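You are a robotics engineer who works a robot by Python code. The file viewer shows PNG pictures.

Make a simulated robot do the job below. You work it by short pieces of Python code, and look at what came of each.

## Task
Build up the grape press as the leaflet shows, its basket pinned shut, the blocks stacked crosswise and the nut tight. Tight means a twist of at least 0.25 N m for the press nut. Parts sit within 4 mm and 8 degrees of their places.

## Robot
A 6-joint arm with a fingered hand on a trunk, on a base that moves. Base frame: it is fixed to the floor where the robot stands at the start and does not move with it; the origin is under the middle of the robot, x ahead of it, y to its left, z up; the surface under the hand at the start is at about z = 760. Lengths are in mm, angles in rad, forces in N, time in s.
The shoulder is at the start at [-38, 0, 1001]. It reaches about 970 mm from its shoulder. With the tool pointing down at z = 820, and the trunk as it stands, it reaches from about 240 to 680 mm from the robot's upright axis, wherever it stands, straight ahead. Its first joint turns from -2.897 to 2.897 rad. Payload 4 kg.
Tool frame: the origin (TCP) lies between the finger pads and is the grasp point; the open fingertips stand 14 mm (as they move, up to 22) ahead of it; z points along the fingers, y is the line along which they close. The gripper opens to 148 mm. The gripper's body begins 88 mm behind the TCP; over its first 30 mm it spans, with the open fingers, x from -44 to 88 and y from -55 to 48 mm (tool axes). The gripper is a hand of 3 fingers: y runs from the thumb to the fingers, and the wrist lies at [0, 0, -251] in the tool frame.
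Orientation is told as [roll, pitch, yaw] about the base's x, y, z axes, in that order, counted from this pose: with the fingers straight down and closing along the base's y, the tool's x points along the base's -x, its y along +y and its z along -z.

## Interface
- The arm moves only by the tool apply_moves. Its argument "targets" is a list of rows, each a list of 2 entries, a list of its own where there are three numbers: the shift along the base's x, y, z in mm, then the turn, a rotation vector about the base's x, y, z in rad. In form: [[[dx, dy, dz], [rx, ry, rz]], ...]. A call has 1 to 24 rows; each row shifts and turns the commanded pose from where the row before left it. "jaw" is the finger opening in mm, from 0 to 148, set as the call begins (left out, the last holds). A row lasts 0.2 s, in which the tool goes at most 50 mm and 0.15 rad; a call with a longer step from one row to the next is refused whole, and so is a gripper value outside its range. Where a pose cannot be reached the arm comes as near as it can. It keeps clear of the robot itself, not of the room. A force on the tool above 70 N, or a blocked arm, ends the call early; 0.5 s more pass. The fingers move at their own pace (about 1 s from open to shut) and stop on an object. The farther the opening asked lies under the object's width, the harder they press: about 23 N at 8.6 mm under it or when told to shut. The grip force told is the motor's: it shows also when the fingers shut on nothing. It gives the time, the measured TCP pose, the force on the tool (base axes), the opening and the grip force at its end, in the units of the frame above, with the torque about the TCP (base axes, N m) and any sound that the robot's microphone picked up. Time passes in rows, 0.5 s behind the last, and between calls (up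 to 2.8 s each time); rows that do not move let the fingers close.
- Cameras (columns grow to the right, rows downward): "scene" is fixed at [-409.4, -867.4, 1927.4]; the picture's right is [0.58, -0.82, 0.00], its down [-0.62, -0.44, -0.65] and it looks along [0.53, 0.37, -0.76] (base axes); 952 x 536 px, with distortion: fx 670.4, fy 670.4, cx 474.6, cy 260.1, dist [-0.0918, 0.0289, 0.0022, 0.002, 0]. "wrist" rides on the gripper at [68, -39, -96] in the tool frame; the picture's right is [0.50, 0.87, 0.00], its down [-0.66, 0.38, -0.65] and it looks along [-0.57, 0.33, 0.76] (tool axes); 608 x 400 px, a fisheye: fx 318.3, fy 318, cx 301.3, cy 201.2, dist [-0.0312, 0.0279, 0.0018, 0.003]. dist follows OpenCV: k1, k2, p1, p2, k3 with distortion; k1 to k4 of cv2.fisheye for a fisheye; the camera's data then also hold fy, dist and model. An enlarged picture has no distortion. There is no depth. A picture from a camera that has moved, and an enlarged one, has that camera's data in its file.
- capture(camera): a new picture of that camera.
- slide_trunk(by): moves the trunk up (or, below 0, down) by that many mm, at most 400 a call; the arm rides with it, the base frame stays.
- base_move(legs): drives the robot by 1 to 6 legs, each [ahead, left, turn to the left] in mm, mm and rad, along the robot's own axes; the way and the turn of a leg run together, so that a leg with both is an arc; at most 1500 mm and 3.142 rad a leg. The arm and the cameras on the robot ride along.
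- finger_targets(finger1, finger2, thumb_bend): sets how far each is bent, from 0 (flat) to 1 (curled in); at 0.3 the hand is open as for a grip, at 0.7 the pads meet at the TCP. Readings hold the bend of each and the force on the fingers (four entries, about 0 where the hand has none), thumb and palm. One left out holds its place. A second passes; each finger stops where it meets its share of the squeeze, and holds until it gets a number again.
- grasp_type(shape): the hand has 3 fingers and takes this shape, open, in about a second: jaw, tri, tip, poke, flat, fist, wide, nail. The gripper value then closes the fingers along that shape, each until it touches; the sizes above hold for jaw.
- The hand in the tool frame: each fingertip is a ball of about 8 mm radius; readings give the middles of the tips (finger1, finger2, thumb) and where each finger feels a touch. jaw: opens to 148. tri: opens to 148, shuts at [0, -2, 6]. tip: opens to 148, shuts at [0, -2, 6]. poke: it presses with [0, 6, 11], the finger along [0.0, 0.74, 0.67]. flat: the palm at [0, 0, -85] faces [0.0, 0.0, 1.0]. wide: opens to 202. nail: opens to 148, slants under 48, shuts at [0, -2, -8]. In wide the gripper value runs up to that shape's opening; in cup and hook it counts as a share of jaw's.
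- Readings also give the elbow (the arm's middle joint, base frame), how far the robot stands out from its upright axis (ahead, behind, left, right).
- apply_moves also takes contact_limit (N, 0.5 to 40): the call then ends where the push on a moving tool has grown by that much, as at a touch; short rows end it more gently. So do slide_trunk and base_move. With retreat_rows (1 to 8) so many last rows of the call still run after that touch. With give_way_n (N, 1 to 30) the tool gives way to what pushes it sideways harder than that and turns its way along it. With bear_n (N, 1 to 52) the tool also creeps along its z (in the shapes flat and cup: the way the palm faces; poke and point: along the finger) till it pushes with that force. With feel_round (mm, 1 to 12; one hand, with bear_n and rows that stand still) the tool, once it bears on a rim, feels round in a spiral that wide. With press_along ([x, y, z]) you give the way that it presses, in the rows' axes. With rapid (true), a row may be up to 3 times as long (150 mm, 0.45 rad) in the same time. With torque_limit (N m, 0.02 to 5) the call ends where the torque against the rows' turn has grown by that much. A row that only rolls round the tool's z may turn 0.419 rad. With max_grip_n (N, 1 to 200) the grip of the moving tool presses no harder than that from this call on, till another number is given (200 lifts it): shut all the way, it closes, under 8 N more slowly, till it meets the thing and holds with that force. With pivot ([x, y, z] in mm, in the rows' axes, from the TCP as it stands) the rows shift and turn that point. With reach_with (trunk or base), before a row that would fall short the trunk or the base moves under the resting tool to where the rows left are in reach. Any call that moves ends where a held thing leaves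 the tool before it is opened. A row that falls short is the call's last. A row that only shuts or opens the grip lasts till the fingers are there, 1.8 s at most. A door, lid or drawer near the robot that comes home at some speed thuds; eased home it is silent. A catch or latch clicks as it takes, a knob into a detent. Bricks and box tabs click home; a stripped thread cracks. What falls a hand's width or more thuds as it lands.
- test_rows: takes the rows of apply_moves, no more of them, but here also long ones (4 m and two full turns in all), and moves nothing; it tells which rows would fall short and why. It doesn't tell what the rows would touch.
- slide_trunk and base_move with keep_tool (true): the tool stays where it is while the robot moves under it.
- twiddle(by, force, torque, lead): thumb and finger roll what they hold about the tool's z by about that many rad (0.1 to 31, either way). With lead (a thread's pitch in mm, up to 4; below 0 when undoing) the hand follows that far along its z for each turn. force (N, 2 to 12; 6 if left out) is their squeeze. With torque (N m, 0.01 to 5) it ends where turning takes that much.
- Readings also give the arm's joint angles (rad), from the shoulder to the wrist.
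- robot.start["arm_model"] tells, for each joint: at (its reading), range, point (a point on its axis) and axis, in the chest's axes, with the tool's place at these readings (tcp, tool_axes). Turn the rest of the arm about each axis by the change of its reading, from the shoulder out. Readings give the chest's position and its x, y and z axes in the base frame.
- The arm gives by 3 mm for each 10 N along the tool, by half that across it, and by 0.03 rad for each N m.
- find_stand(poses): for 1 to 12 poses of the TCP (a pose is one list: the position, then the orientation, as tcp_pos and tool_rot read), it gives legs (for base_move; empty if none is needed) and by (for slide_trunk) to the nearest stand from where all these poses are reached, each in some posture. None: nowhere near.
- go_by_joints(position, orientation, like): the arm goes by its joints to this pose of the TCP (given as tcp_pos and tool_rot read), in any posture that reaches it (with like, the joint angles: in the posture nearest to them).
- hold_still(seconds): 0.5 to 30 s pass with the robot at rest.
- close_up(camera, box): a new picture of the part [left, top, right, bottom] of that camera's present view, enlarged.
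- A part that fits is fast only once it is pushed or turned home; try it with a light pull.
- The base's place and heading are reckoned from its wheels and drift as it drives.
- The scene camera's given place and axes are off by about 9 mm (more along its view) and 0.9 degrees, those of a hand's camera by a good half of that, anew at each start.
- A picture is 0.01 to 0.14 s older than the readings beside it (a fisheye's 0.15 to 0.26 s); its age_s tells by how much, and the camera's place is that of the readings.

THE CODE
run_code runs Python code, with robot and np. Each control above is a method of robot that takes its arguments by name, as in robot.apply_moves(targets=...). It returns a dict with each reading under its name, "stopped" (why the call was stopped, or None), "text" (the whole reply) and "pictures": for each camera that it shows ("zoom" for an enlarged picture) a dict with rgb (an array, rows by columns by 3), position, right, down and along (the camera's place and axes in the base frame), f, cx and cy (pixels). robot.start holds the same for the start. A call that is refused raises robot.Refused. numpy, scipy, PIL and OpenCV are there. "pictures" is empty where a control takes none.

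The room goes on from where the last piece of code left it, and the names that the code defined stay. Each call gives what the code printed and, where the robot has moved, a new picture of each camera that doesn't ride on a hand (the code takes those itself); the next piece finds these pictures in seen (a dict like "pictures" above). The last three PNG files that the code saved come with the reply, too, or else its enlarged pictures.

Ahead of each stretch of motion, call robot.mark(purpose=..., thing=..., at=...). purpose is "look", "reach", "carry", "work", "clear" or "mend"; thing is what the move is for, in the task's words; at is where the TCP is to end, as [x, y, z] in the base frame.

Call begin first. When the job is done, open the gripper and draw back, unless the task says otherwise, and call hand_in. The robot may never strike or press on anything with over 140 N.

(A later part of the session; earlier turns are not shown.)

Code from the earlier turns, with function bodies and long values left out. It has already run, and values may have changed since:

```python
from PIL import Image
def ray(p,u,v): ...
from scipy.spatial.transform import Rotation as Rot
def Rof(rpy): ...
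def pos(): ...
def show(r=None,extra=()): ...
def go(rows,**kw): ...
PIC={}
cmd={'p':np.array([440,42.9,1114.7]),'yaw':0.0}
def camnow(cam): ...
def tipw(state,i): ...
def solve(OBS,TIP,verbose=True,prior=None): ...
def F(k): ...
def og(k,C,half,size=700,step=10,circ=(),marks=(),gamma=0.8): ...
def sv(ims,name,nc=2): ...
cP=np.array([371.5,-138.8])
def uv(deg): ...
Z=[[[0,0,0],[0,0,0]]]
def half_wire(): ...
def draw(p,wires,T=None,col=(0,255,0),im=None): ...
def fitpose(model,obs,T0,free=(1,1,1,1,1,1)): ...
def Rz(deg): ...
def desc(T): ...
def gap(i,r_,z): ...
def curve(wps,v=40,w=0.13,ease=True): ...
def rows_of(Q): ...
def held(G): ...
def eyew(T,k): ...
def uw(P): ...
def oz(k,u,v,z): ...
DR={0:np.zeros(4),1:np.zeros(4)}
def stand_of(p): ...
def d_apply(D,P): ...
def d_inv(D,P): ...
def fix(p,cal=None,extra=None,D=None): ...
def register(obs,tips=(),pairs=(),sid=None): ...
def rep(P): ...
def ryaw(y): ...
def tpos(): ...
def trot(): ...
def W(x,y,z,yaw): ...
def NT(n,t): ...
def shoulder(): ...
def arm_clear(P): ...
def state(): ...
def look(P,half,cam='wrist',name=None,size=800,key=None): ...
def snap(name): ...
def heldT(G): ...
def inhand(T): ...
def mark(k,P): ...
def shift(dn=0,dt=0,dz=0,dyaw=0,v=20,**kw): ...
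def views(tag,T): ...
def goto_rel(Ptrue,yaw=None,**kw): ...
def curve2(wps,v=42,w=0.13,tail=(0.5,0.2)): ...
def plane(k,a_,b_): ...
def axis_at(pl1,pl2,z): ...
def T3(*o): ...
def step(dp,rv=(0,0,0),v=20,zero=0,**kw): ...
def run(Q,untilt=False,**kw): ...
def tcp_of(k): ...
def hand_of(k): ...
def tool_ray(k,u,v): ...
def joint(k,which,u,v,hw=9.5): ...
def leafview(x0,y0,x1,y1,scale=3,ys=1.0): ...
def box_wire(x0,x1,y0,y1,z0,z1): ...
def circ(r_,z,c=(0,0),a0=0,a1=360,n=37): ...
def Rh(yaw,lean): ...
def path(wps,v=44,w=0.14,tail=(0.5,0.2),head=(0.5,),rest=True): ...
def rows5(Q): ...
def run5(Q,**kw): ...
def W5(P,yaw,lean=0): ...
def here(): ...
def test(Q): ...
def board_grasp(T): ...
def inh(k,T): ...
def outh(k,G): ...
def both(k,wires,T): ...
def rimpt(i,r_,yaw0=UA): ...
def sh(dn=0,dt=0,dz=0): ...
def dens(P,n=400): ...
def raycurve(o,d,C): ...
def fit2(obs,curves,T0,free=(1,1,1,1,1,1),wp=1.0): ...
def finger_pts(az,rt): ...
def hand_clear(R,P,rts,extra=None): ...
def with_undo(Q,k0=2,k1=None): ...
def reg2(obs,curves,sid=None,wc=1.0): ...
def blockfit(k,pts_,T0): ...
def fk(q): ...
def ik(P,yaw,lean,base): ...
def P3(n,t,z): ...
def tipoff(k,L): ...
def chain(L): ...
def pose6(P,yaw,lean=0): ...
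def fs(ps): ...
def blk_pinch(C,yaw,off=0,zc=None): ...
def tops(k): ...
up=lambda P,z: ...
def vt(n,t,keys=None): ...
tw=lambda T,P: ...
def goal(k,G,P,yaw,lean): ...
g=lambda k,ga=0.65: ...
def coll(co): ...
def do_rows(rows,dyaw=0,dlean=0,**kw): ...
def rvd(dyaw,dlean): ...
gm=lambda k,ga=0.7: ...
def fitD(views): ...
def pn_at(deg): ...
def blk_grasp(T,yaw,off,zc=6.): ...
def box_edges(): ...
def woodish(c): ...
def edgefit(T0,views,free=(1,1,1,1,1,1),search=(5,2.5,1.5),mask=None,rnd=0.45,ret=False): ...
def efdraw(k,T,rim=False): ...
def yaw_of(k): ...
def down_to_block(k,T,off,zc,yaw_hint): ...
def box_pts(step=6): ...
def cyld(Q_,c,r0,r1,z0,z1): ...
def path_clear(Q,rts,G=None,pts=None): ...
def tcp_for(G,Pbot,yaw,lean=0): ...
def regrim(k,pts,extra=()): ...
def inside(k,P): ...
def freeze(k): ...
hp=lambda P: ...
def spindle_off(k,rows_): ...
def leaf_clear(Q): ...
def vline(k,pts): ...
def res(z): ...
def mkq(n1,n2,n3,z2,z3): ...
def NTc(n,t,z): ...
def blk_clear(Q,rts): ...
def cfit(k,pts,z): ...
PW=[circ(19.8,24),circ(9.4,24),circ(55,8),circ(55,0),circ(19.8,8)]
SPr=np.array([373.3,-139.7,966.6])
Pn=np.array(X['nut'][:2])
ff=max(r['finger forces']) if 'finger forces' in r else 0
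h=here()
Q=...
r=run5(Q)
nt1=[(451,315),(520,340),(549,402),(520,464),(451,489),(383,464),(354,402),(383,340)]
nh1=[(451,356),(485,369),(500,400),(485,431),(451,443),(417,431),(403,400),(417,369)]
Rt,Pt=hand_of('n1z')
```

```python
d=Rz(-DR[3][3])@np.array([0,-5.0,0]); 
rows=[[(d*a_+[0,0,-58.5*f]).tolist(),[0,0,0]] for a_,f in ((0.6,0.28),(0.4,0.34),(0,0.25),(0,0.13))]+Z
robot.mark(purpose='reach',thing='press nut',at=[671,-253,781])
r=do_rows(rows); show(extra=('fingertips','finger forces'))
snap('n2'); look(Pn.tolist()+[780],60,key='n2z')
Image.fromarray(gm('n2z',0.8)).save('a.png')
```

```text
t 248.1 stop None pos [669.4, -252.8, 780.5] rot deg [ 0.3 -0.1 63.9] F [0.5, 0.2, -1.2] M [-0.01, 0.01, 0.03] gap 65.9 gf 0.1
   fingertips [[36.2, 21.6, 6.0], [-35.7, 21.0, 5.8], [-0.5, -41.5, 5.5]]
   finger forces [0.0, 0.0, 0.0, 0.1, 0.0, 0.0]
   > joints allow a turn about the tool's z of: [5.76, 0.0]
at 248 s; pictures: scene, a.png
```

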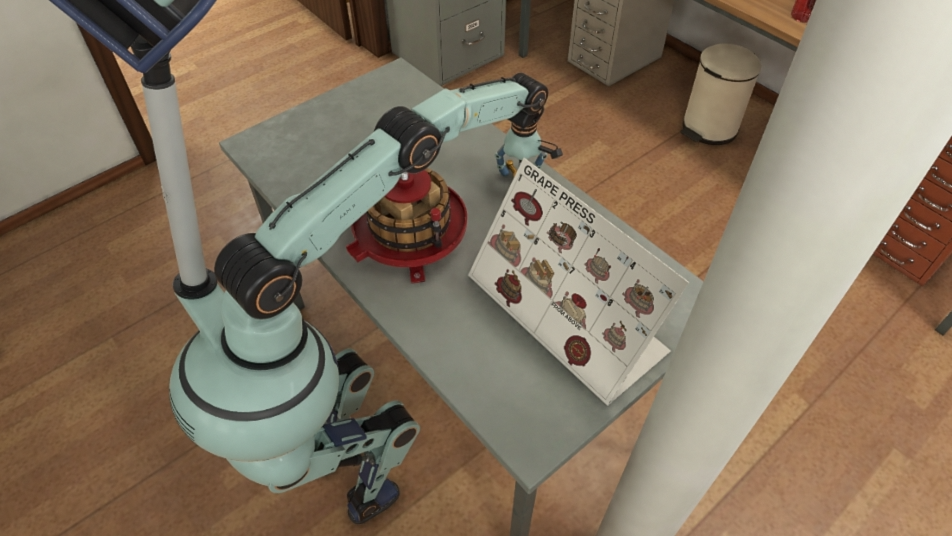

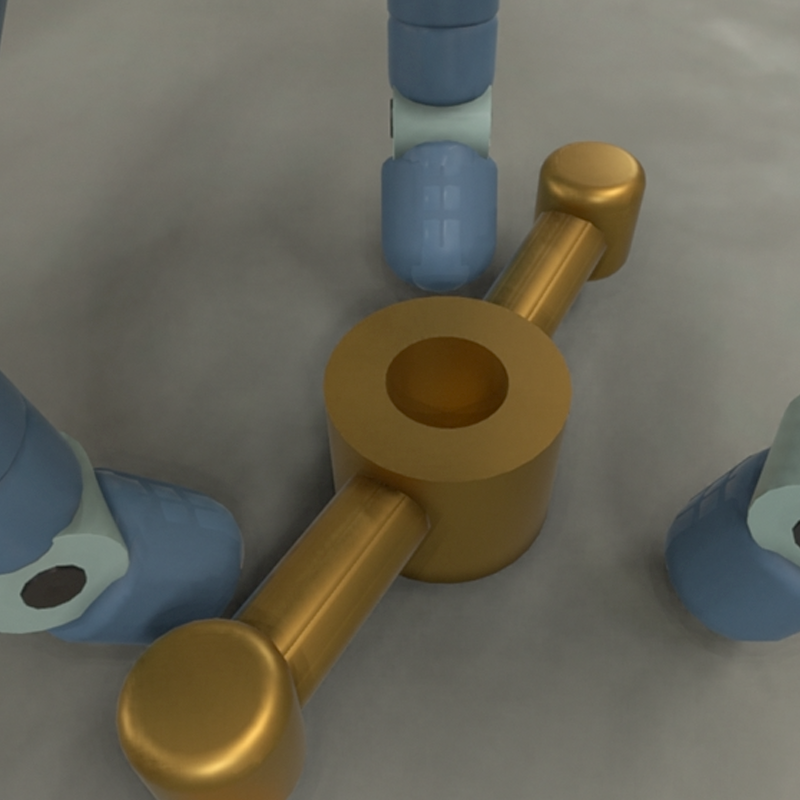

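```python
nt2=[(447,296),(530,319),(571,385),(535,453),(447,481),(360,453),(324,385),(364,319)]
nh2=[(447,337),(490,350),(509,382),(490,415),(447,428),(404,415),(386,382),(404,350)]
def nutfit(k,top,hole,kn=(),free=(1,1,1,1,1,1),T0=None):
    Rt,Pt=hand_of(k)
    if T0 is None: T0=(Rt@np.diag([1,-1,-1.]),Pt+Rt@[0,0,22])
    obs=[([s*51.7,0,29.3],k,x,y) for s,x,y in kn]
    Tn=fit2(obs,[(circ(17,26),k,top),(circ(8.45,26),k,hole)],T0,free=free); G=inh(k,Tn)
    print('bottom in hand',G[1].round(1),'top in hand',(G[1]+G[0]@[0,0,26]).round(1),'axis',G[0][:,2].round(3),'wing',G[0][:,0].round(3))
    return Tn,G
Tn,Gn=nutfit('n2z',nt2,nh2,[(1,203,690),(-1,593,167)]); desc(Tn)
NW=[circ(17,26),circ(8.45,26),circ(17,0),circ(8.7,28,(51.7,0)),circ(8.7,28,(-51.7,0))]
Image.fromarray(draw(PIC['n2z'],NW,Tn)).save('a.png')
```

```text
pts [0.1 0.1] curves [-0.1 -0.1  0.1  0.2 -0.   0.   0.1 -0.1  0.1  0.  -0.1 -0.  -0.1 -0.1  0.1  0.1]
bottom in hand [ 0.3  0.4 22.9] top in hand [ 0.4  1.3 -3.1] axis [ 0.004  0.033 -0.999] wing [1.    0.001 0.004]
  at [ 666.5 -256.7  758.8] ZYX deg [-116.8     0.41    1.43]
at 248 s; pictures: a.png
```

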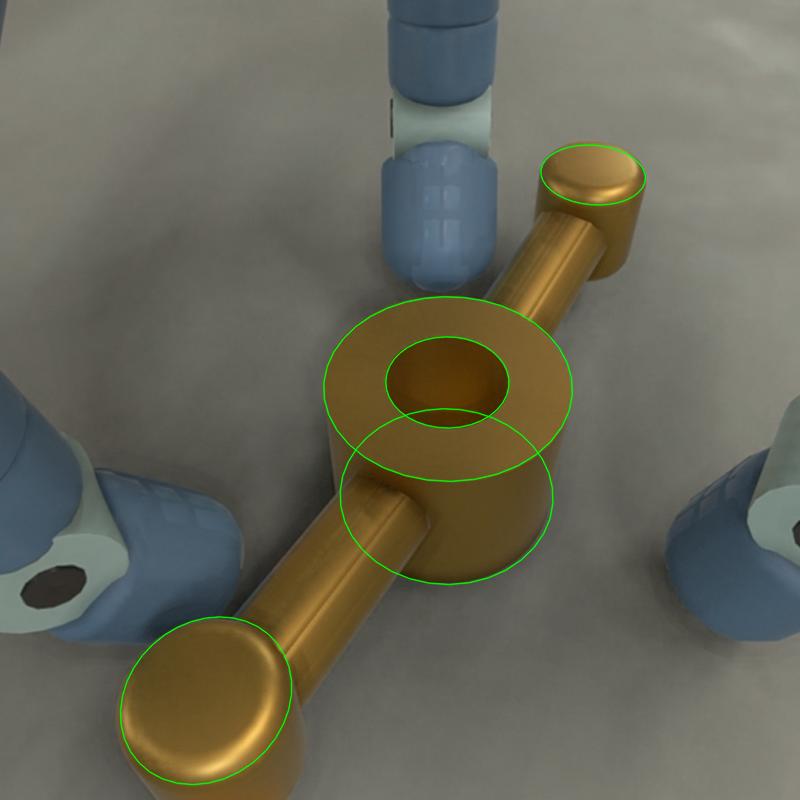

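```python
r=go(Z*5,jaw=0,max_grip_n=16); show(extra=('fingertips','finger forces'))
snap('n3'); look(Pn.tolist()+[780],60,key='n3z')
Image.fromarray(gm('n3z',0.8)).save('a.png')
```

```text
t 250.5 stop None pos [669.6, -252.8, 780.0] rot deg [ 0.3 -0.1 63.9] F [0.0, -0.2, -0.6] M [-0.01, 0.02, -0.03] gap 32.0 gf 11.4
   fingertips [[19.9, 12.4, 4.8], [-17.0, 12.4, 3.7], [-0.1, -22.3, 5.7]]
   finger forces [8.8, 8.0, 0.0, 0.0, 11.1, 0.1]
   > mean force: [0.05, -0.1, 0.07]
   > touch: [[16.6, 8.4, 4.9], [-15.1, 7.4, 3.4], [0.8, -17.2, 6.4]]
   > joints allow a turn about the tool's z of: [5.76, 0.0]
at 251 s; pictures: scene, a.png
```

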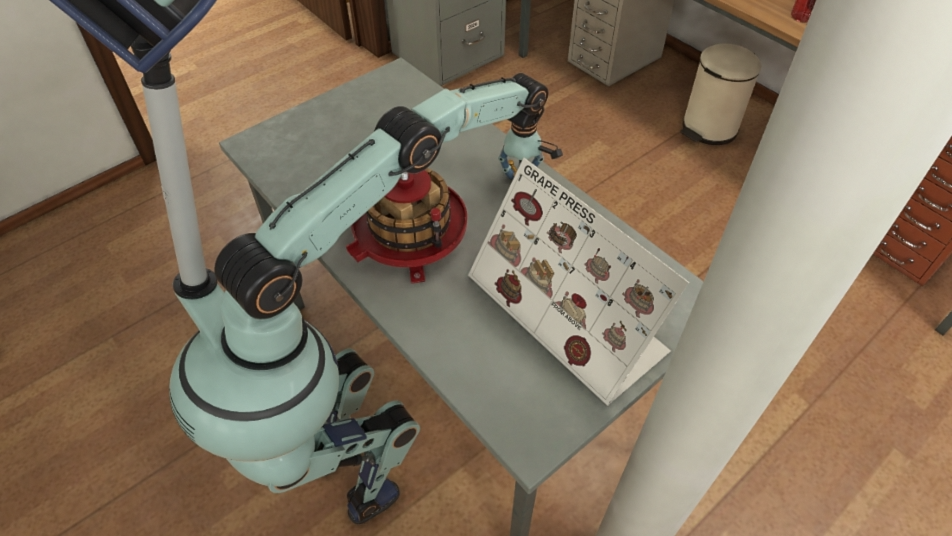

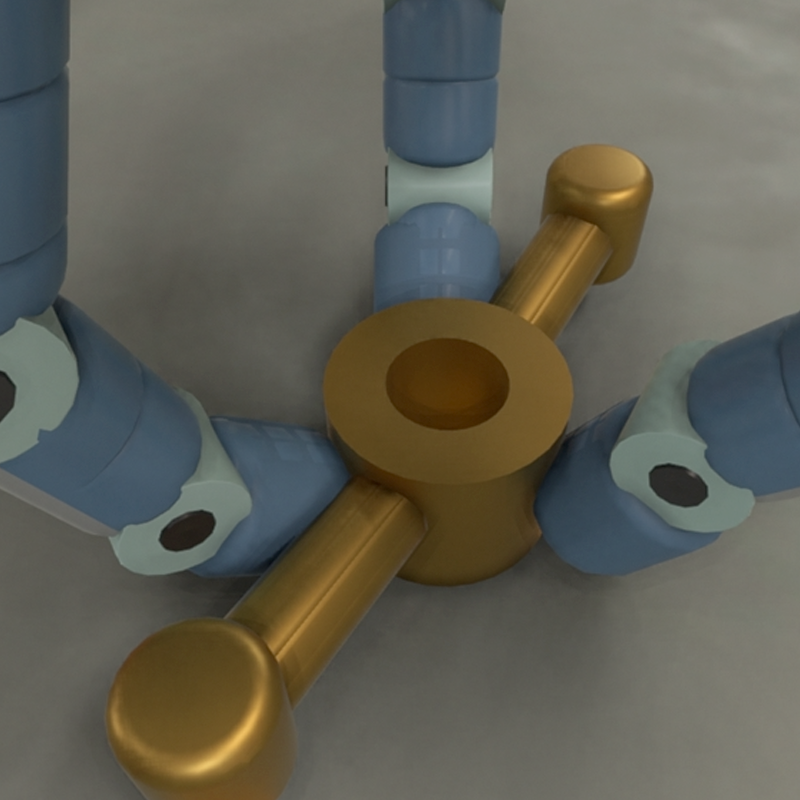

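```python
cmd['p']=pos().copy(); h=here()
Gn=(np.diag([1,-1,-1.]),np.array([0.4,0.8,23.]))
NP=np.vstack([circ(17,0),circ(9,11,(52,0)),circ(9,11,(-52,0))])
Q=path([W5([h[0]-2,h[1],815],63.7),W5([580,-222,925],65),W5([470,-178,996],68),[SPr[0]-0.5,SPr[1],1004,72.5,0]],v=44,head=(0.3,0.6),tail=(0.6,0.3))
print(len(Q)); test(Q); path_clear(Q,(23,23,23),Gn,NP); print(Q.round(0))
```

```text
14
every row is in reach
{'held-sp': 11, 'f2-sp': 22, 'f1-sp': 23, 'th-sp': 24}
[[ 670. -253.  780.   64.    0.]
 [ 669. -253.  793.   64.    0.]
 [ 667. -253.  819.   64.    0.]
 [ 649. -246.  858.   65.    0.]
 [ 621. -235.  889.   65.    0.]
 [ 590. -223.  917.   66.    0.]
 [ 559. -211.  945.   66.    0.]
 [ 526. -198.  971.   67.    0.]
 [ 490. -184.  991.   68.    0.]
 [ 450. -169.  999.   69.    0.]
 [ 410. -153. 1003.   71.    0.]
 [ 385. -144. 1004.   72.    0.]
 [ 373. -140. 1004.   72.    0.]
 [ 373. -140. 1004.   72.    0.]]
at 251 s; pictures: scene
```

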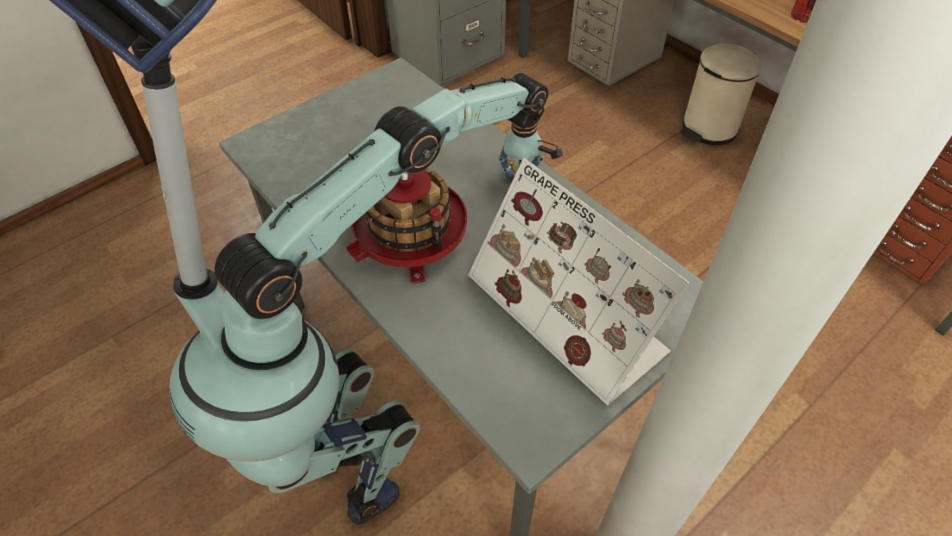

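```python
robot.mark(purpose='carry',thing='press nut',at=[373,-140,985])
r=run5(Q); show(extra=('fingertips','finger forces','joint angles'))
snap('n4'); look([*cP,985],62,key='n4z')
look([*cP,975],70,cam='scene',key='n4s',size=800)
sv([gm('n4z',0.8),gm('n4s',0.8)],'a.png')
```

```text
t 253.3 stop None pos [373.6, -141.2, 1006.6] rot deg [ 0.4 -0.2 72.1] F [-0.4, 0.7, -3.3] M [0.01, 0.02, 0.0] gap 31.6 gf 16.0
   fingertips [[20.5, 11.4, 4.1], [-17.9, 9.8, 4.9], [0.0, -23.0, 6.6]]
   finger forces [13.5, 10.6, 0.1, 0.1, 18.5, 0.0]
   joint angles [-0.241, -0.117, 0.0, 1.943, -0.047, 1.131, -2.833]
   > touch: [[17.0, 6.4, 4.2], [-15.1, 6.5, 3.7], [1.2, -18.0, 6.6]]
   > joints allow a turn about the tool's z of: [5.76, -0.175]
at 253 s; pictures: scene, a.png
```

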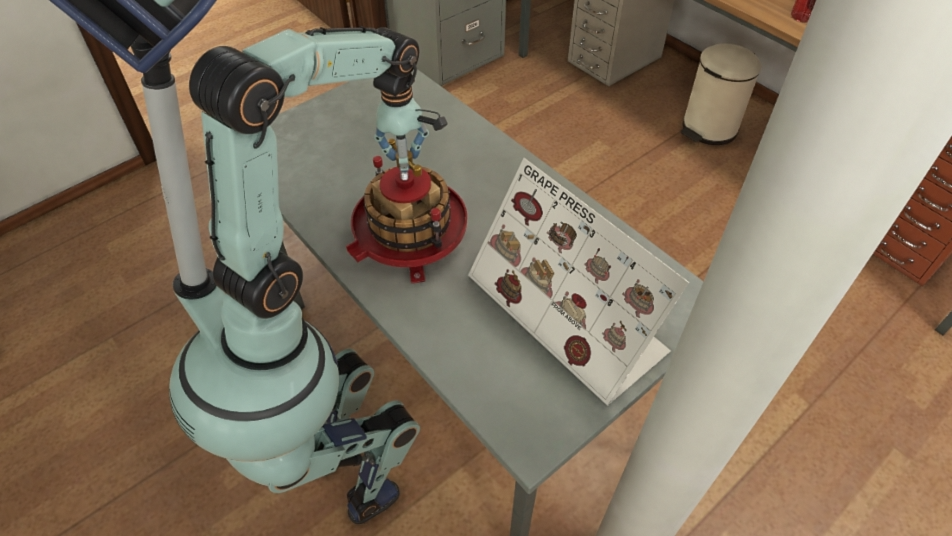

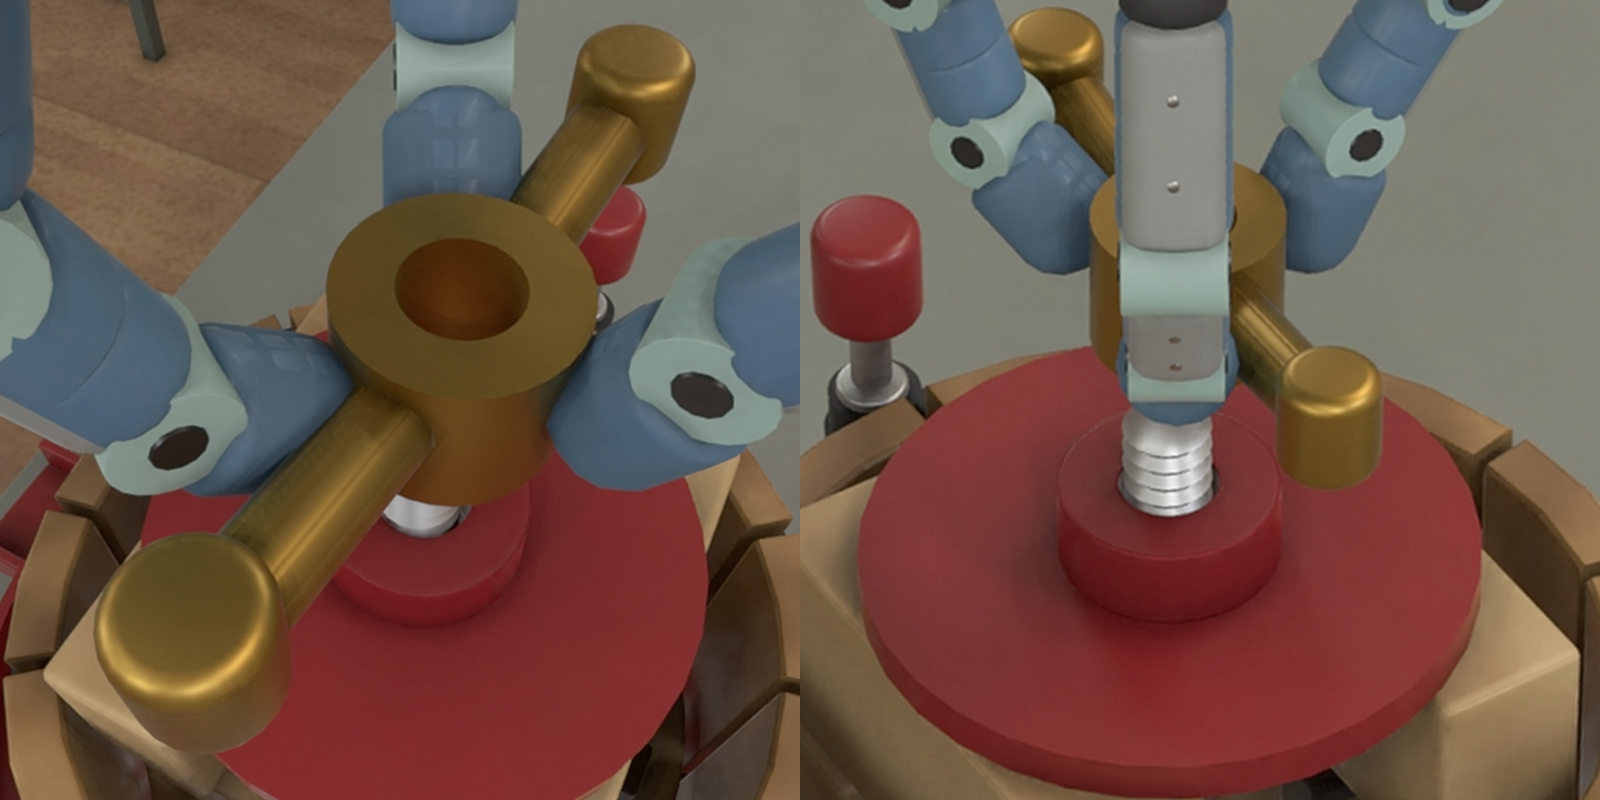

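```python
nt4=[(461,193),(550,217),(597,292),(555,370),(461,399),(368,370),(326,292),(372,217)]
nh4=[(462,238),(508,252),(530,290),(508,326),(462,340),(416,326),(394,290),(416,252)]
Tn,Gn=nutfit('n4z',nt4,nh4,[(1,186,607),(-1,636,55)]); desc(Tn)
# plate in the same picture
hubp=[(529,505),(520,545),(490,576),(425,597),(380,590),(350,575)]
rimp=[(680,465),(708,580),(690,672),(620,775),(155,495),(143,535),(235,770)]
Tp=fit2([],[(circ(19.8,24),'n4z',hubp),(circ(55,8),'n4z',rimp),(circ(19.8,8),'n4z',[(420,626),(470,613),(375,616)])],(np.eye(3),np.array([*cP,923.5])),free=(0,0,0,1,1,1)); desc(Tp)
print('nut-plate',(Tn[1]-Tp[1]).round(1))
def latoff(k,xl,xr,y,C):
    o,d1=ray(F(k),xl,y); _,d2=ray(F(k),xr,y); d=d1+d2; d/=np.linalg.norm(d)
    h=d[:2]/np.linalg.norm(d[:2]); lat=np.array([-h[1],h[0]]); s=(C-o[:2])@h/np.linalg.norm(d[:2]); P=o+d*s
    return lat.round(2),round(float((P[:2]-C)@lat),2),round(P[2])
print('scene nut',latoff('n4s',290,487,215,cP),'spindle',latoff('n4s',321,413,450,cP),'hub',latoff('n4s',257,482,490,cP))
print('wrist spindle',latoff('n4z',381,463,506,Tp[1][:2]))
sv([draw(PIC['n4z'],PW,Tp,(255,255,0),im=draw(PIC['n4z'],NW,Tn)),draw(PIC['n4s'],PW,(np.eye(3),np.array([*cP,923.5])),(255,255,0),im=draw(PIC['n4s'],NW,(Tn[0],Tn[1]-Tp[1]+[*cP,923.5])))],'a.png')
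```

```text
pts [0.1 0.2] curves [-0.1 -0.3  0.2  0.2 -0.2 -0.2  0.1 -0.1 -0.1 -0.2 -0.1  0.  -0.1 -0.1  0.   0.1]
bottom in hand [ 2.  -1.5 21.9] top in hand [ 1.5 -0.8 -4.1] axis [-0.018  0.024 -1.   ] wing [ 0.999  0.035 -0.017]
  at [ 372.  -143.3  984.8] ZYX deg [-110.6    -0.73    0.81]
pts [] curves [ 0.5 -0.  -0.1 -0.3 -0.4 -0.7 -0.2  0.  -0.  -0.8  0.4  0.1  0.1  0.7  1.   0.4]
  at [ 367.1 -139.4  926.1] ZYX deg [0. 0. 0.]
nut-plate [ 5.  -3.9 58.6]
scene nut (array([-0.68,  0.74]), -3.93, 1010) spindle (array([-0.68,  0.73]), 0.14, 955) hub (array([-0.68,  0.73]), -0.24, 946)
wrist spindle (array([-0.99, -0.17]), 0.15, 945)
at 253 s; pictures: a.png
```

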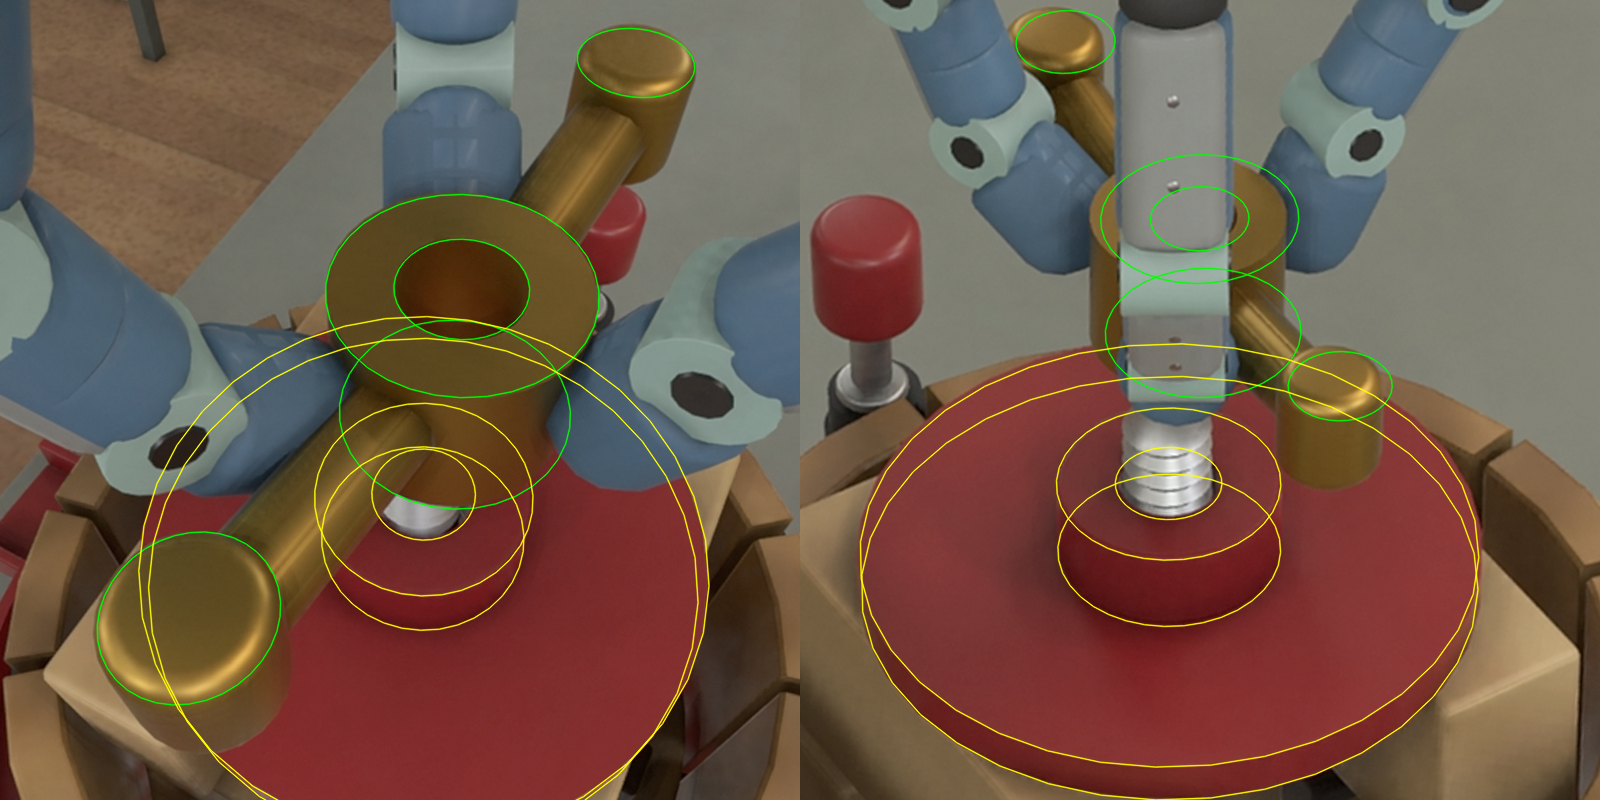

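```python
d=Rz(-DR[3][3])@np.array([-4.2,1.9,0])
rows=[[(d*0.6+[0,0,-3.5]).tolist(),[0,0,0]],[(d*0.4+[0,0,-4]).tolist(),[0,0,0]]]+[[[0,0,-4],[0,0,0]]]*2+[[[0,0,-3],[0,0,0]]]*5
r=do_rows(rows,contact_limit=4); show(extra=('fingertips','finger forces'))
snap('n5'); look([*cP,975],62,key='n5z')
look([*cP,975],70,cam='scene',key='n5s',size=800)
sv([gm('n5z',0.8),gm('n5s',0.8)],'a.png')
```

```text
t 255.4 stop stopped in row 8: the force on the tool changed by as much as was asked; the commanded pose now lies on the row's line, as far along as the tool got pos [368.7, -137.4, 984.8] rot deg [ 0.4 -0.3 72.1] F [1.5, 2.3, -2.2] M [0.0, -0.11, 0.0] gap 31.5 gf 16.9
   fingertips [[19.6, 10.4, 4.4], [-19.5, 9.5, 5.6], [0.0, -23.0, 6.6]]
   finger forces [13.8, 9.2, 0.1, 0.0, 20.4, 0.0]
   > touch: [[17.5, 5.7, 5.1], [-15.9, 5.7, 5.5], [1.1, -18.4, 5.9]]
   > joints allow a turn about the tool's z of: [5.76, -0.175]
   > stopped in row 8: the force on the tool changed by as much as was asked; the commanded pose now lies on the row's line, as far along as the tool got
at 255 s; pictures: scene, a.png
```

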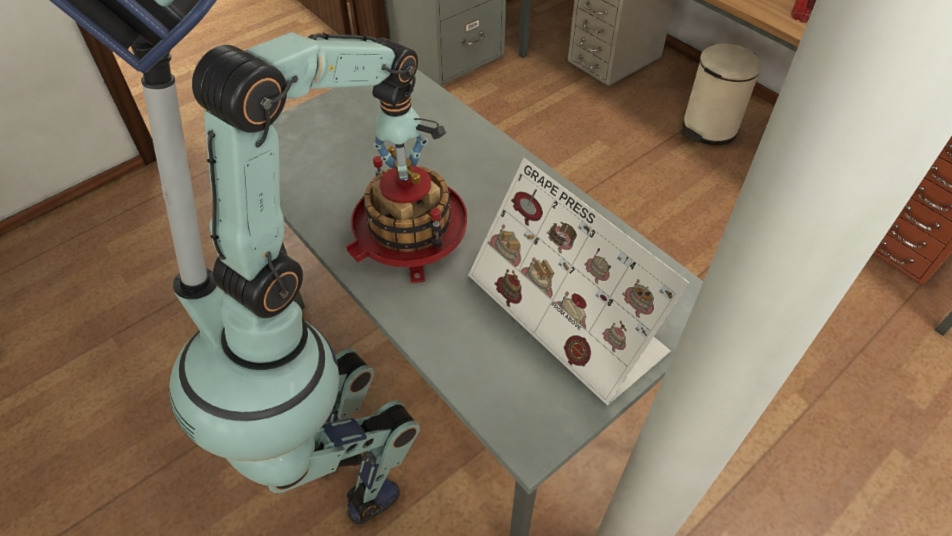

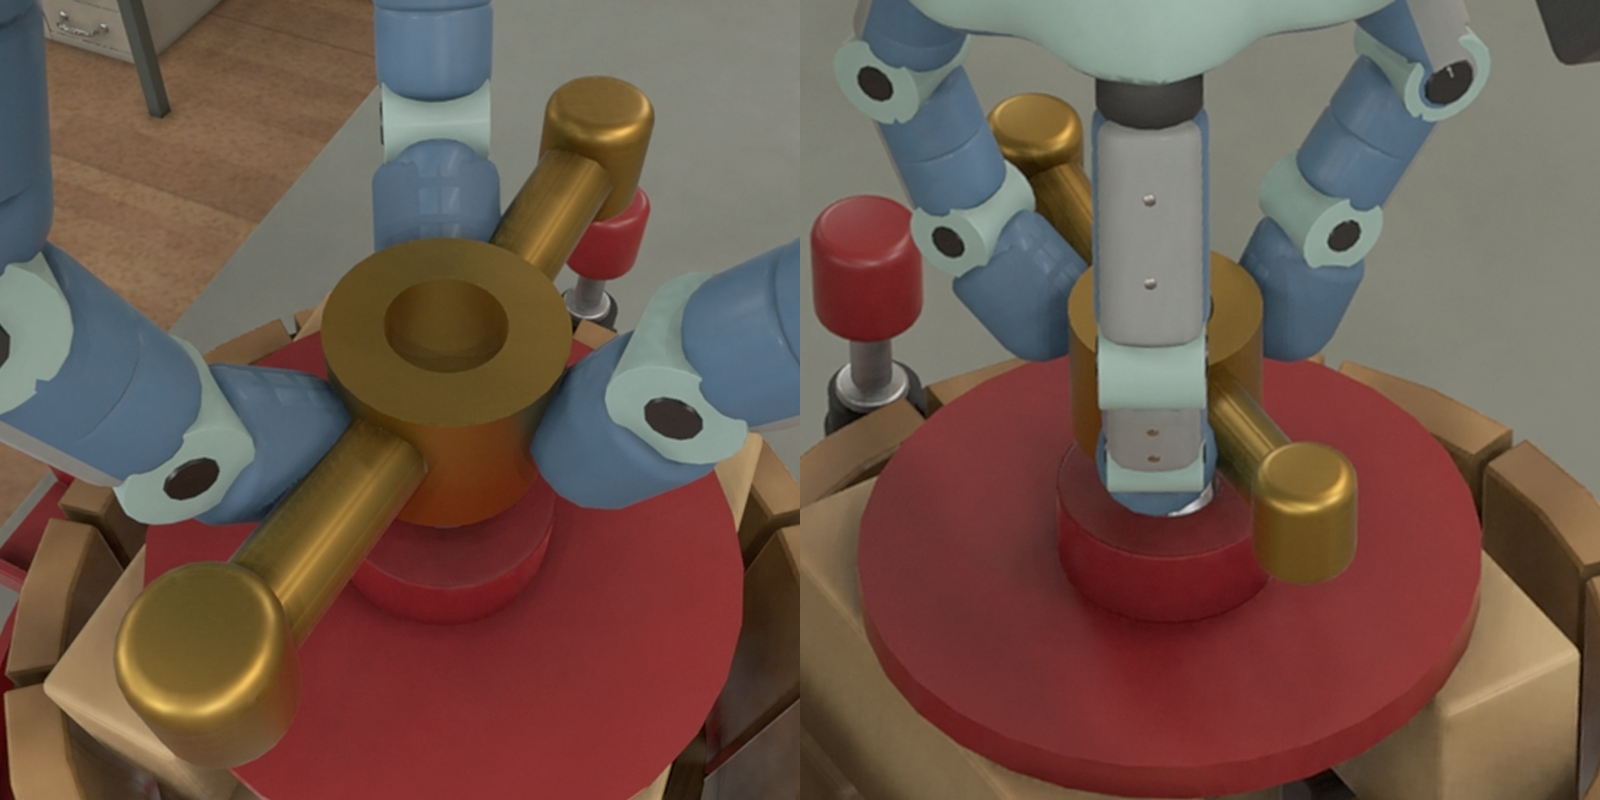

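```python
cmd['p']=pos().copy()
robot.mark(purpose='work',thing='press nut',at=[370,-137,981])
rows=[[[0.9,0.6,0],[0,0,0]]]+[[[0,0,0],[0,0,-a_]] for a_ in (0.12,0.22,0.3,0.3,0.3,0.3,0.3,0.25)]
r=go(rows,bear_n=3,torque_limit=0.2); show(extra=('fingertips','finger forces','joint angles'))
snap('n6'); look([*cP,975],62,key='n6z')
look([*cP,975],70,cam='scene',key='n6s',size=800)
sv([gm('n6z',0.8),gm('n6s',0.8)],'a.png')
```

```text
t 257.6 stop None pos [372.2, -138.6, 982.5] rot deg [  0.3  -0.7 -47.6] F [8.0, -1.3, -2.8] M [-0.06, -0.05, 0.02] gap 32.0 gf 15.8
   fingertips [[19.0, 11.2, 4.1], [-19.5, 9.5, 5.6], [0.0, -23.0, 6.6]]
   finger forces [14.4, 11.4, 0.0, 0.0, 17.5, 0.0]
   joint angles [-0.248, -0.11, 0.0, 2.004, -0.061, 1.044, -0.728]
   > touch: [[18.0, 7.6, 3.4], [-16.4, 6.3, 4.8], [1.8, -17.5, 7.1]]
   > joints allow a turn about the tool's z of: [3.665, -2.269]
at 258 s; pictures: scene, a.png
```

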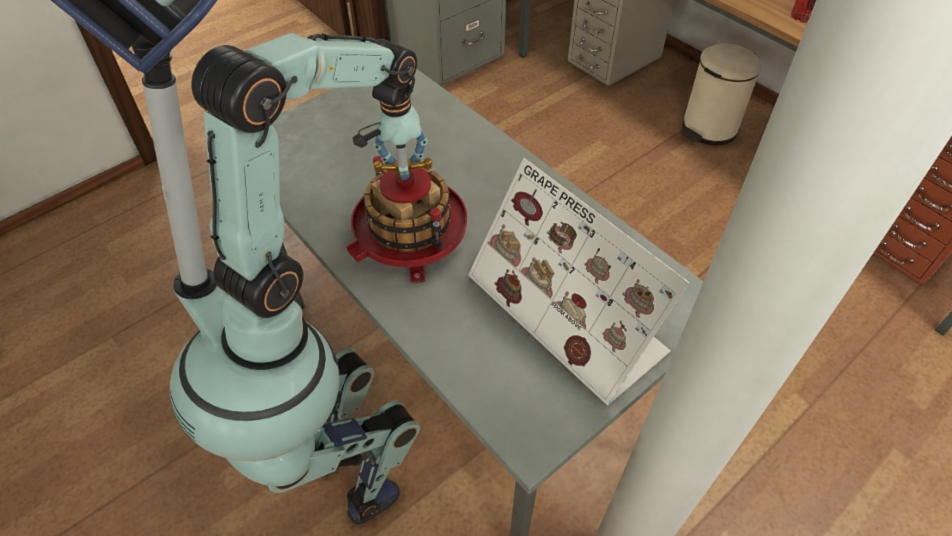

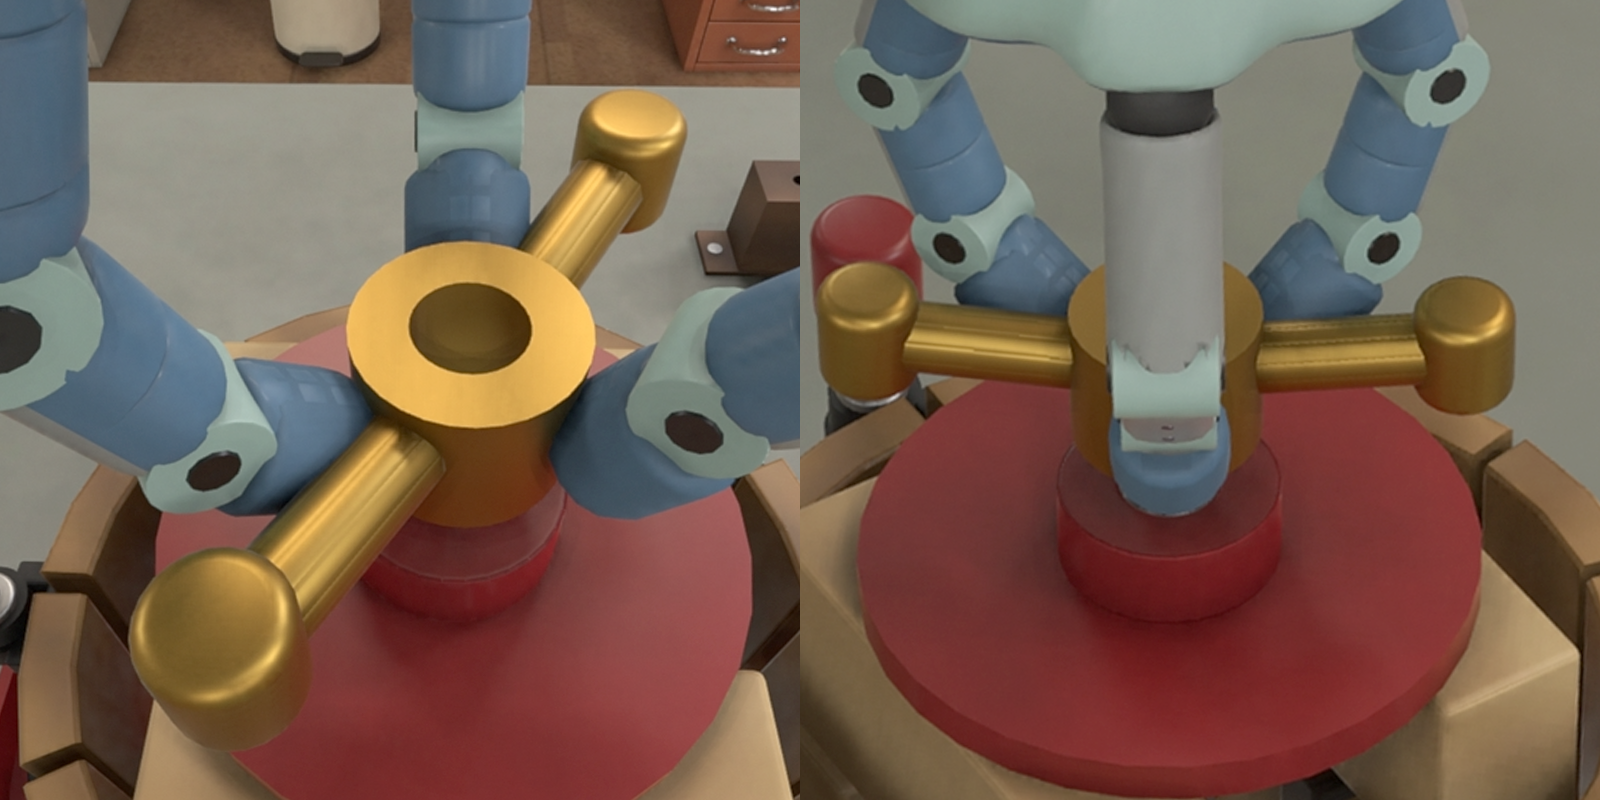

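```python
def nut_scene(k,kn,yaw0):
    T0=(Rz(yaw0),np.array([*cP,958.]))
    obs=[([s*51.7,0,29.3],k,x,y) for s,x,y in kn]
    Tn=fit2(obs,[],T0,free=(0,0,1,0,0,1)); desc(Tn); return Tn
T5=nut_scene('n5s',[(1,506,474),(-1,233,122)],-110)
T6=nut_scene('n6s',[(1,68,293),(-1,665,307)],130)
nt5=[(446,238),(530,262),(573,328),(535,398),(446,427),(358,398),(321,328),(362,262)]
nh5=[(447,278),(490,292),(509,326),(490,359),(447,373),(403,359),(384,326),(403,292)]
Ta,Ga=nutfit('n5z',nt5,nh5,[(1,199,638),(-1,599,104)]); desc(Ta)
Tpa=fit2([],[(circ(19.8,24),'n5z',[(554,505),(535,550),(490,580),(440,590),(390,580)]),(circ(55,8),'n5z',[(722,480),(744,570),(722,680),(660,770),(148,540),(235,775)]),(circ(19.8,8),'n5z',[(445,622),(500,608),(390,610)])],(np.eye(3),np.array([*cP,923.5])),free=(0,0,0,1,1,1)); print((Ta[1]-Tpa[1]).round(1))
nt6=[(471,241),(555,265),(595,331),(558,400),(471,428),(383,400),(346,331),(387,265)]
nh6=[(470,282),(513,295),(532,328),(513,361),(470,375),(427,361),(409,328),(427,295)]
Tb,Gb=nutfit('n6z',nt6,nh6,[(1,213,620),(-1,633,116)]); desc(Tb)
Tpb=fit2([],[(circ(19.8,24),'n6z',[(566,500),(548,545),(505,573),(455,582),(400,570)]),(circ(55,8),'n6z',[(730,480),(752,580),(730,672),(660,775),(157,550),(240,770)]),(circ(19.8,8),'n6z',[(455,618),(510,604),(400,606)])],(np.eye(3),np.array([*cP,923.5])),free=(0,0,0,1,1,1)); print((Tb[1]-Tpb[1]).round(1))
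sv([draw(PIC['n5s'],NW,T5),draw(PIC['n6s'],NW,T6)],'a.png')
```

```text
pts [0.1 0.1] curves []
  at [ 371.5 -138.8  962.6] ZYX deg [-110.42    0.      0.  ]
pts [0.  0.1] curves []
  at [ 371.5 -138.8  961.2] ZYX deg [130.02   0.     0.  ]
pts [0.2 0.1] curves [ 0.   0.1  0.1  0.2 -0.1  0.1  0.1 -0.  -0.2 -0.   0.   0.  -0.1  0.   0.1  0. ]
bottom in hand [ 2.2 -2.3 21.4] top in hand [ 1.9 -1.4 -4.6] axis [-0.009  0.035 -0.999] wing [ 1.     0.027 -0.008]
  at [ 370.7 -141.6  964. ] ZYX deg [-110.21   -0.22    1.69]
pts [] curves [ 0.4 -0.1 -0.1 -0.5 -0.8 -0.5 -0.3  0.2  0.2  0.5 -0.4  0.6  0.3  0.5]
[-0.1 -0.3 38. ]
pts [0.1 0.2] curves [-0.1 -0.3  0.1  0.2 -0.1 -0.1  0.   0.  -0.1 -0.1  0.   0.1 -0.1 -0.   0.1  0. ]
bottom in hand [ 1.3 -1.5 21.5] top in hand [ 1.2 -0.6 -4.5] axis [-0.005  0.035 -1.   ] wing [ 0.999  0.039 -0.003]
  at [ 369.7 -140.5  962.3] ZYX deg [129.52   0.55   1.5 ]
pts [] curves [ 0.1 -0.4 -0.2 -0.2 -0.3 -0.5 -0.1  0.7  0.2  0.6 -1.   0.5  0.2  0.4]
[-0.9 -1.3 36.4]
at 258 s; pictures: a.png
```

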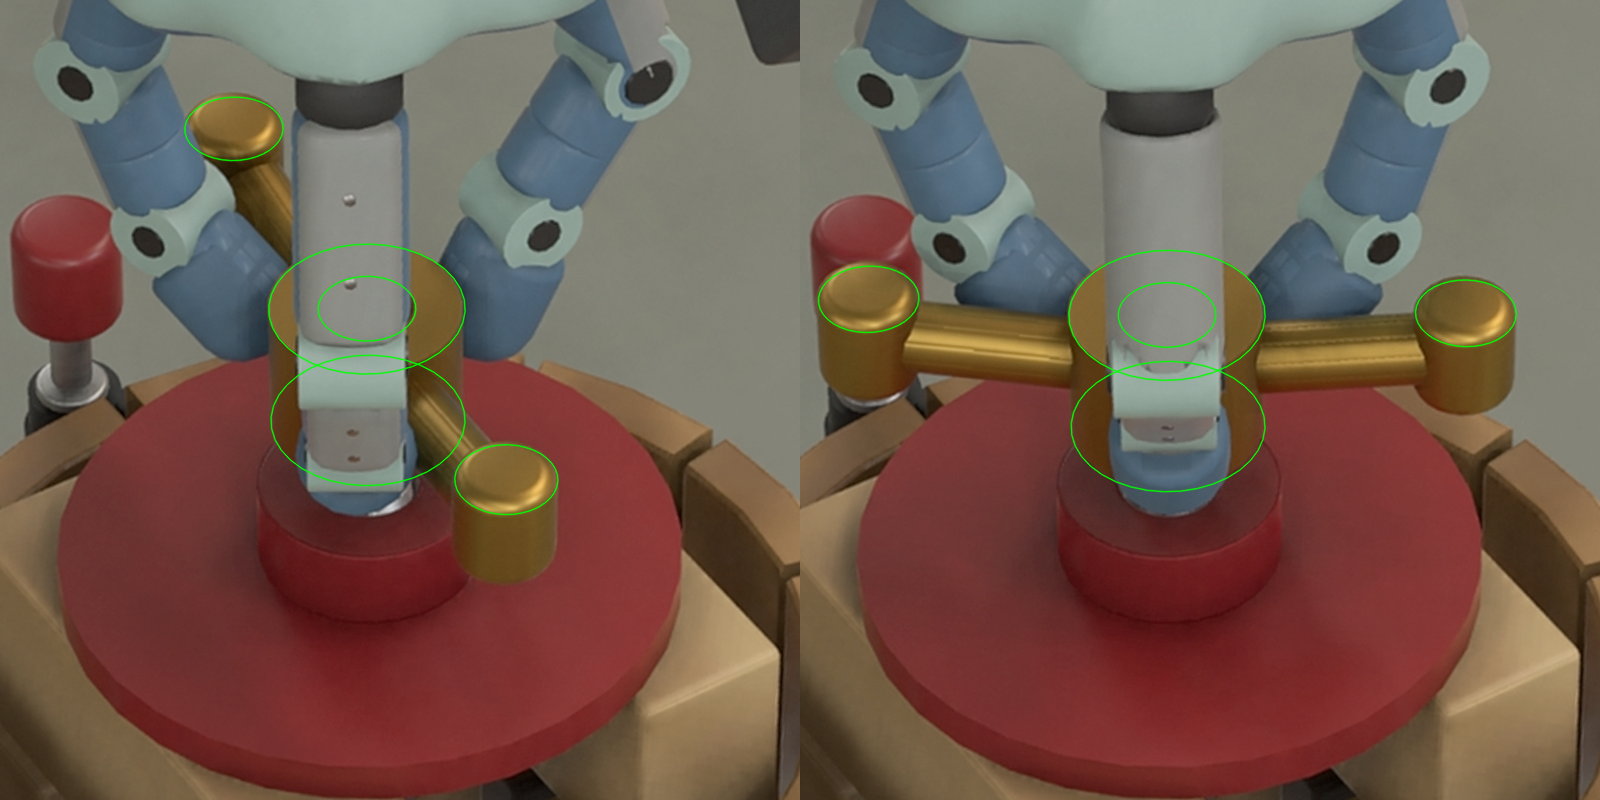

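```python
rows=[[[3.2,-1.4,0],[0,0,-0.1]]]+[[[0,0,0],[0,0,-a_]] for a_ in (0.25,0.37,0.4,0.4,0.4,0.4,0.4,0.38,0.27,0.13)]
try:
    r=go(rows,bear_n=3,torque_limit=0.2,pivot=[-2.3,0,0])
except robot.Refused as e:
    print('refused',e)
show(extra=('fingertips','finger forces','joint angles'))
snap('n7'); look([*cP,975],62,key='n7z')
look([*cP,975],70,cam='scene',key='n7s',size=800)
sv([gm('n7z',0.8),gm('n7s',0.8)],'a.png')
```

```text
t 260.4 stop None pos [367.8, -139.1, 980.6] rot deg [  0.3  -0.2 111.7] F [2.7, 2.2, 0.2] M [0.05, -0.06, 0.04] gap 33.3 gf 15.5
   fingertips [[20.9, 9.7, 5.2], [-17.6, 9.3, 4.4], [0.3, -22.7, 4.6]]
   finger forces [12.4, 9.7, 0.1, 0.0, 21.5, 0.0]
   joint angles [-0.244, -0.103, 0.0, 2.002, -0.052, 1.056, 2.772]
   > touch: [[19.5, 6.4, 4.1], [-15.6, 4.2, 3.7], [1.4, -18.6, 4.8]]
   > joints allow a turn about the tool's z of: [0.175, -5.76]
at 260 s; pictures: scene, a.png
```

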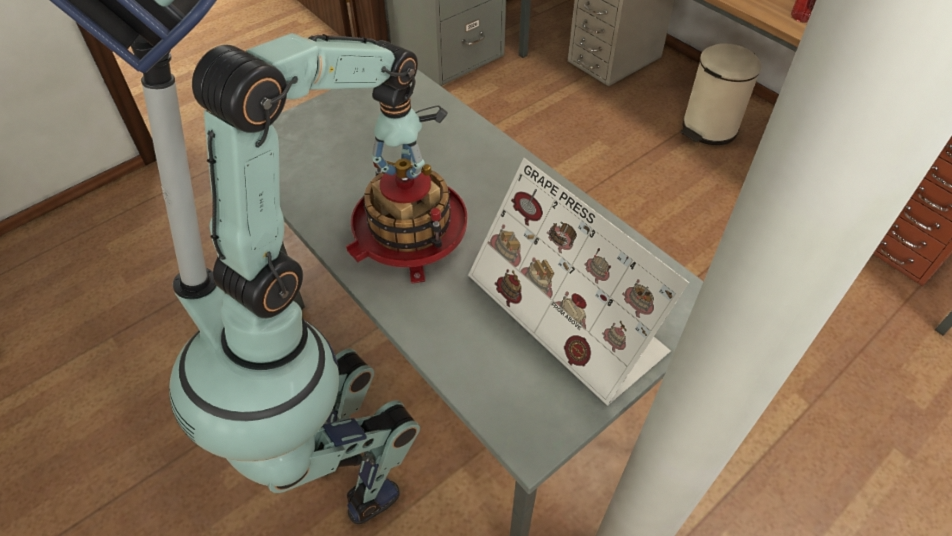

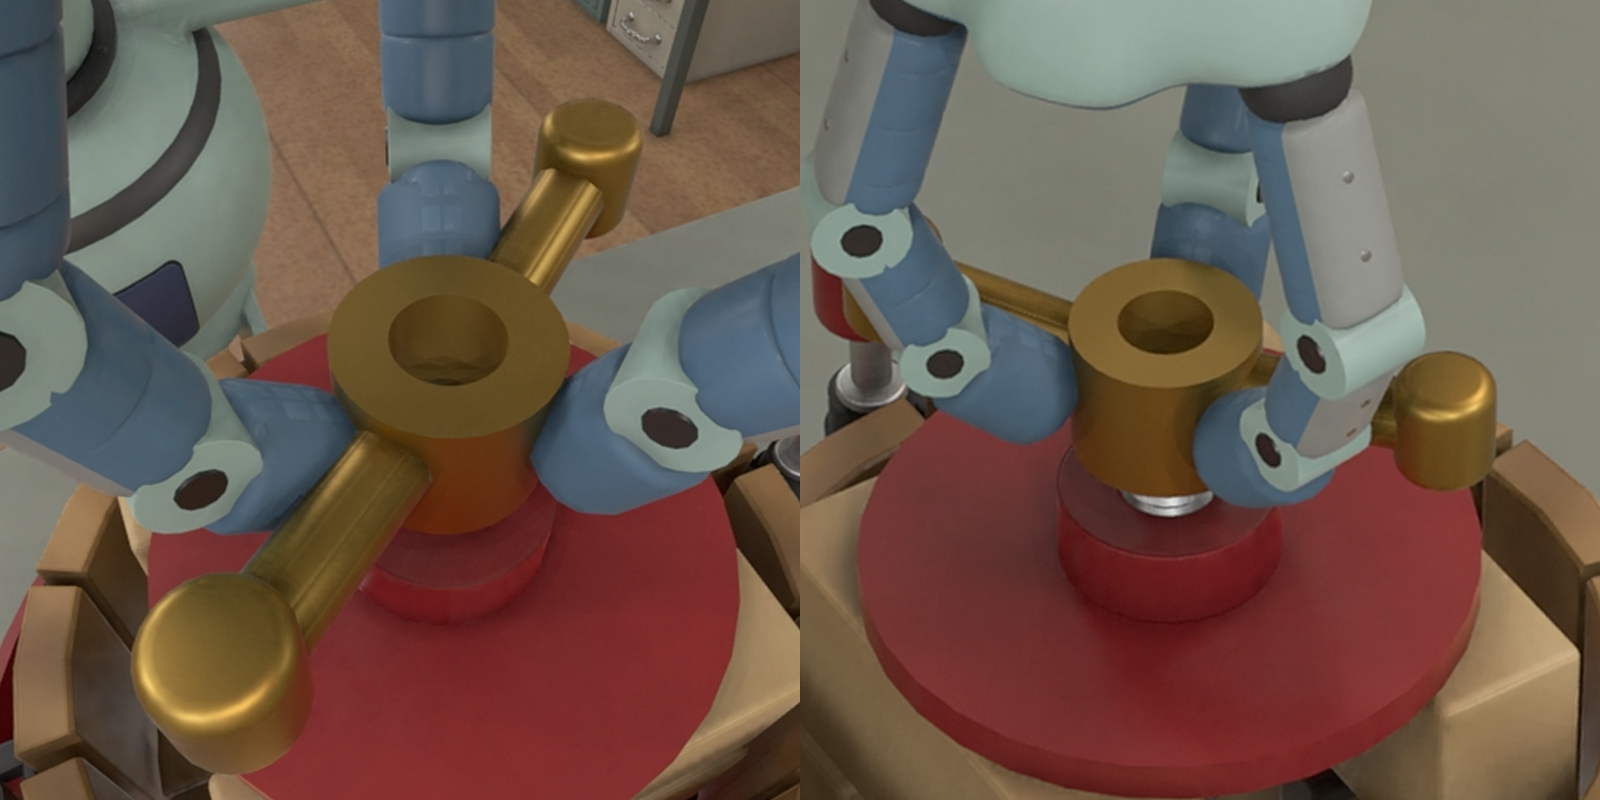

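```python
r=go(Z*2,jaw=130,max_grip_n=200); show(extra=('fingertips','finger forces'))
snap('n8'); look([*cP,975],75,key='n8z')
look([*cP,975],70,cam='scene',key='n8s',size=800)
sv([gm('n8z',0.8),gm('n8s',0.8)],'a.png')
```

```text
t 262.8 stop None pos [367.7, -139.3, 980.9] rot deg [  0.4  -0.2 111.5] F [-0.8, 0.3, -0.5] M [0.0, -0.01, -0.03] gap 129.4 gf 0.1
   fingertips [[63.0, 35.8, 5.9], [-63.2, 35.8, 5.7], [0.6, -72.8, 6.1]]
   finger forces [0.0, 0.0, 0.0, 0.1, 0.1, 0.0]
   > mean force: [0.11, 0.36, -0.42]
   > joints allow a turn about the tool's z of: [0.175, -5.76]
at 263 s; pictures: scene, a.png
```

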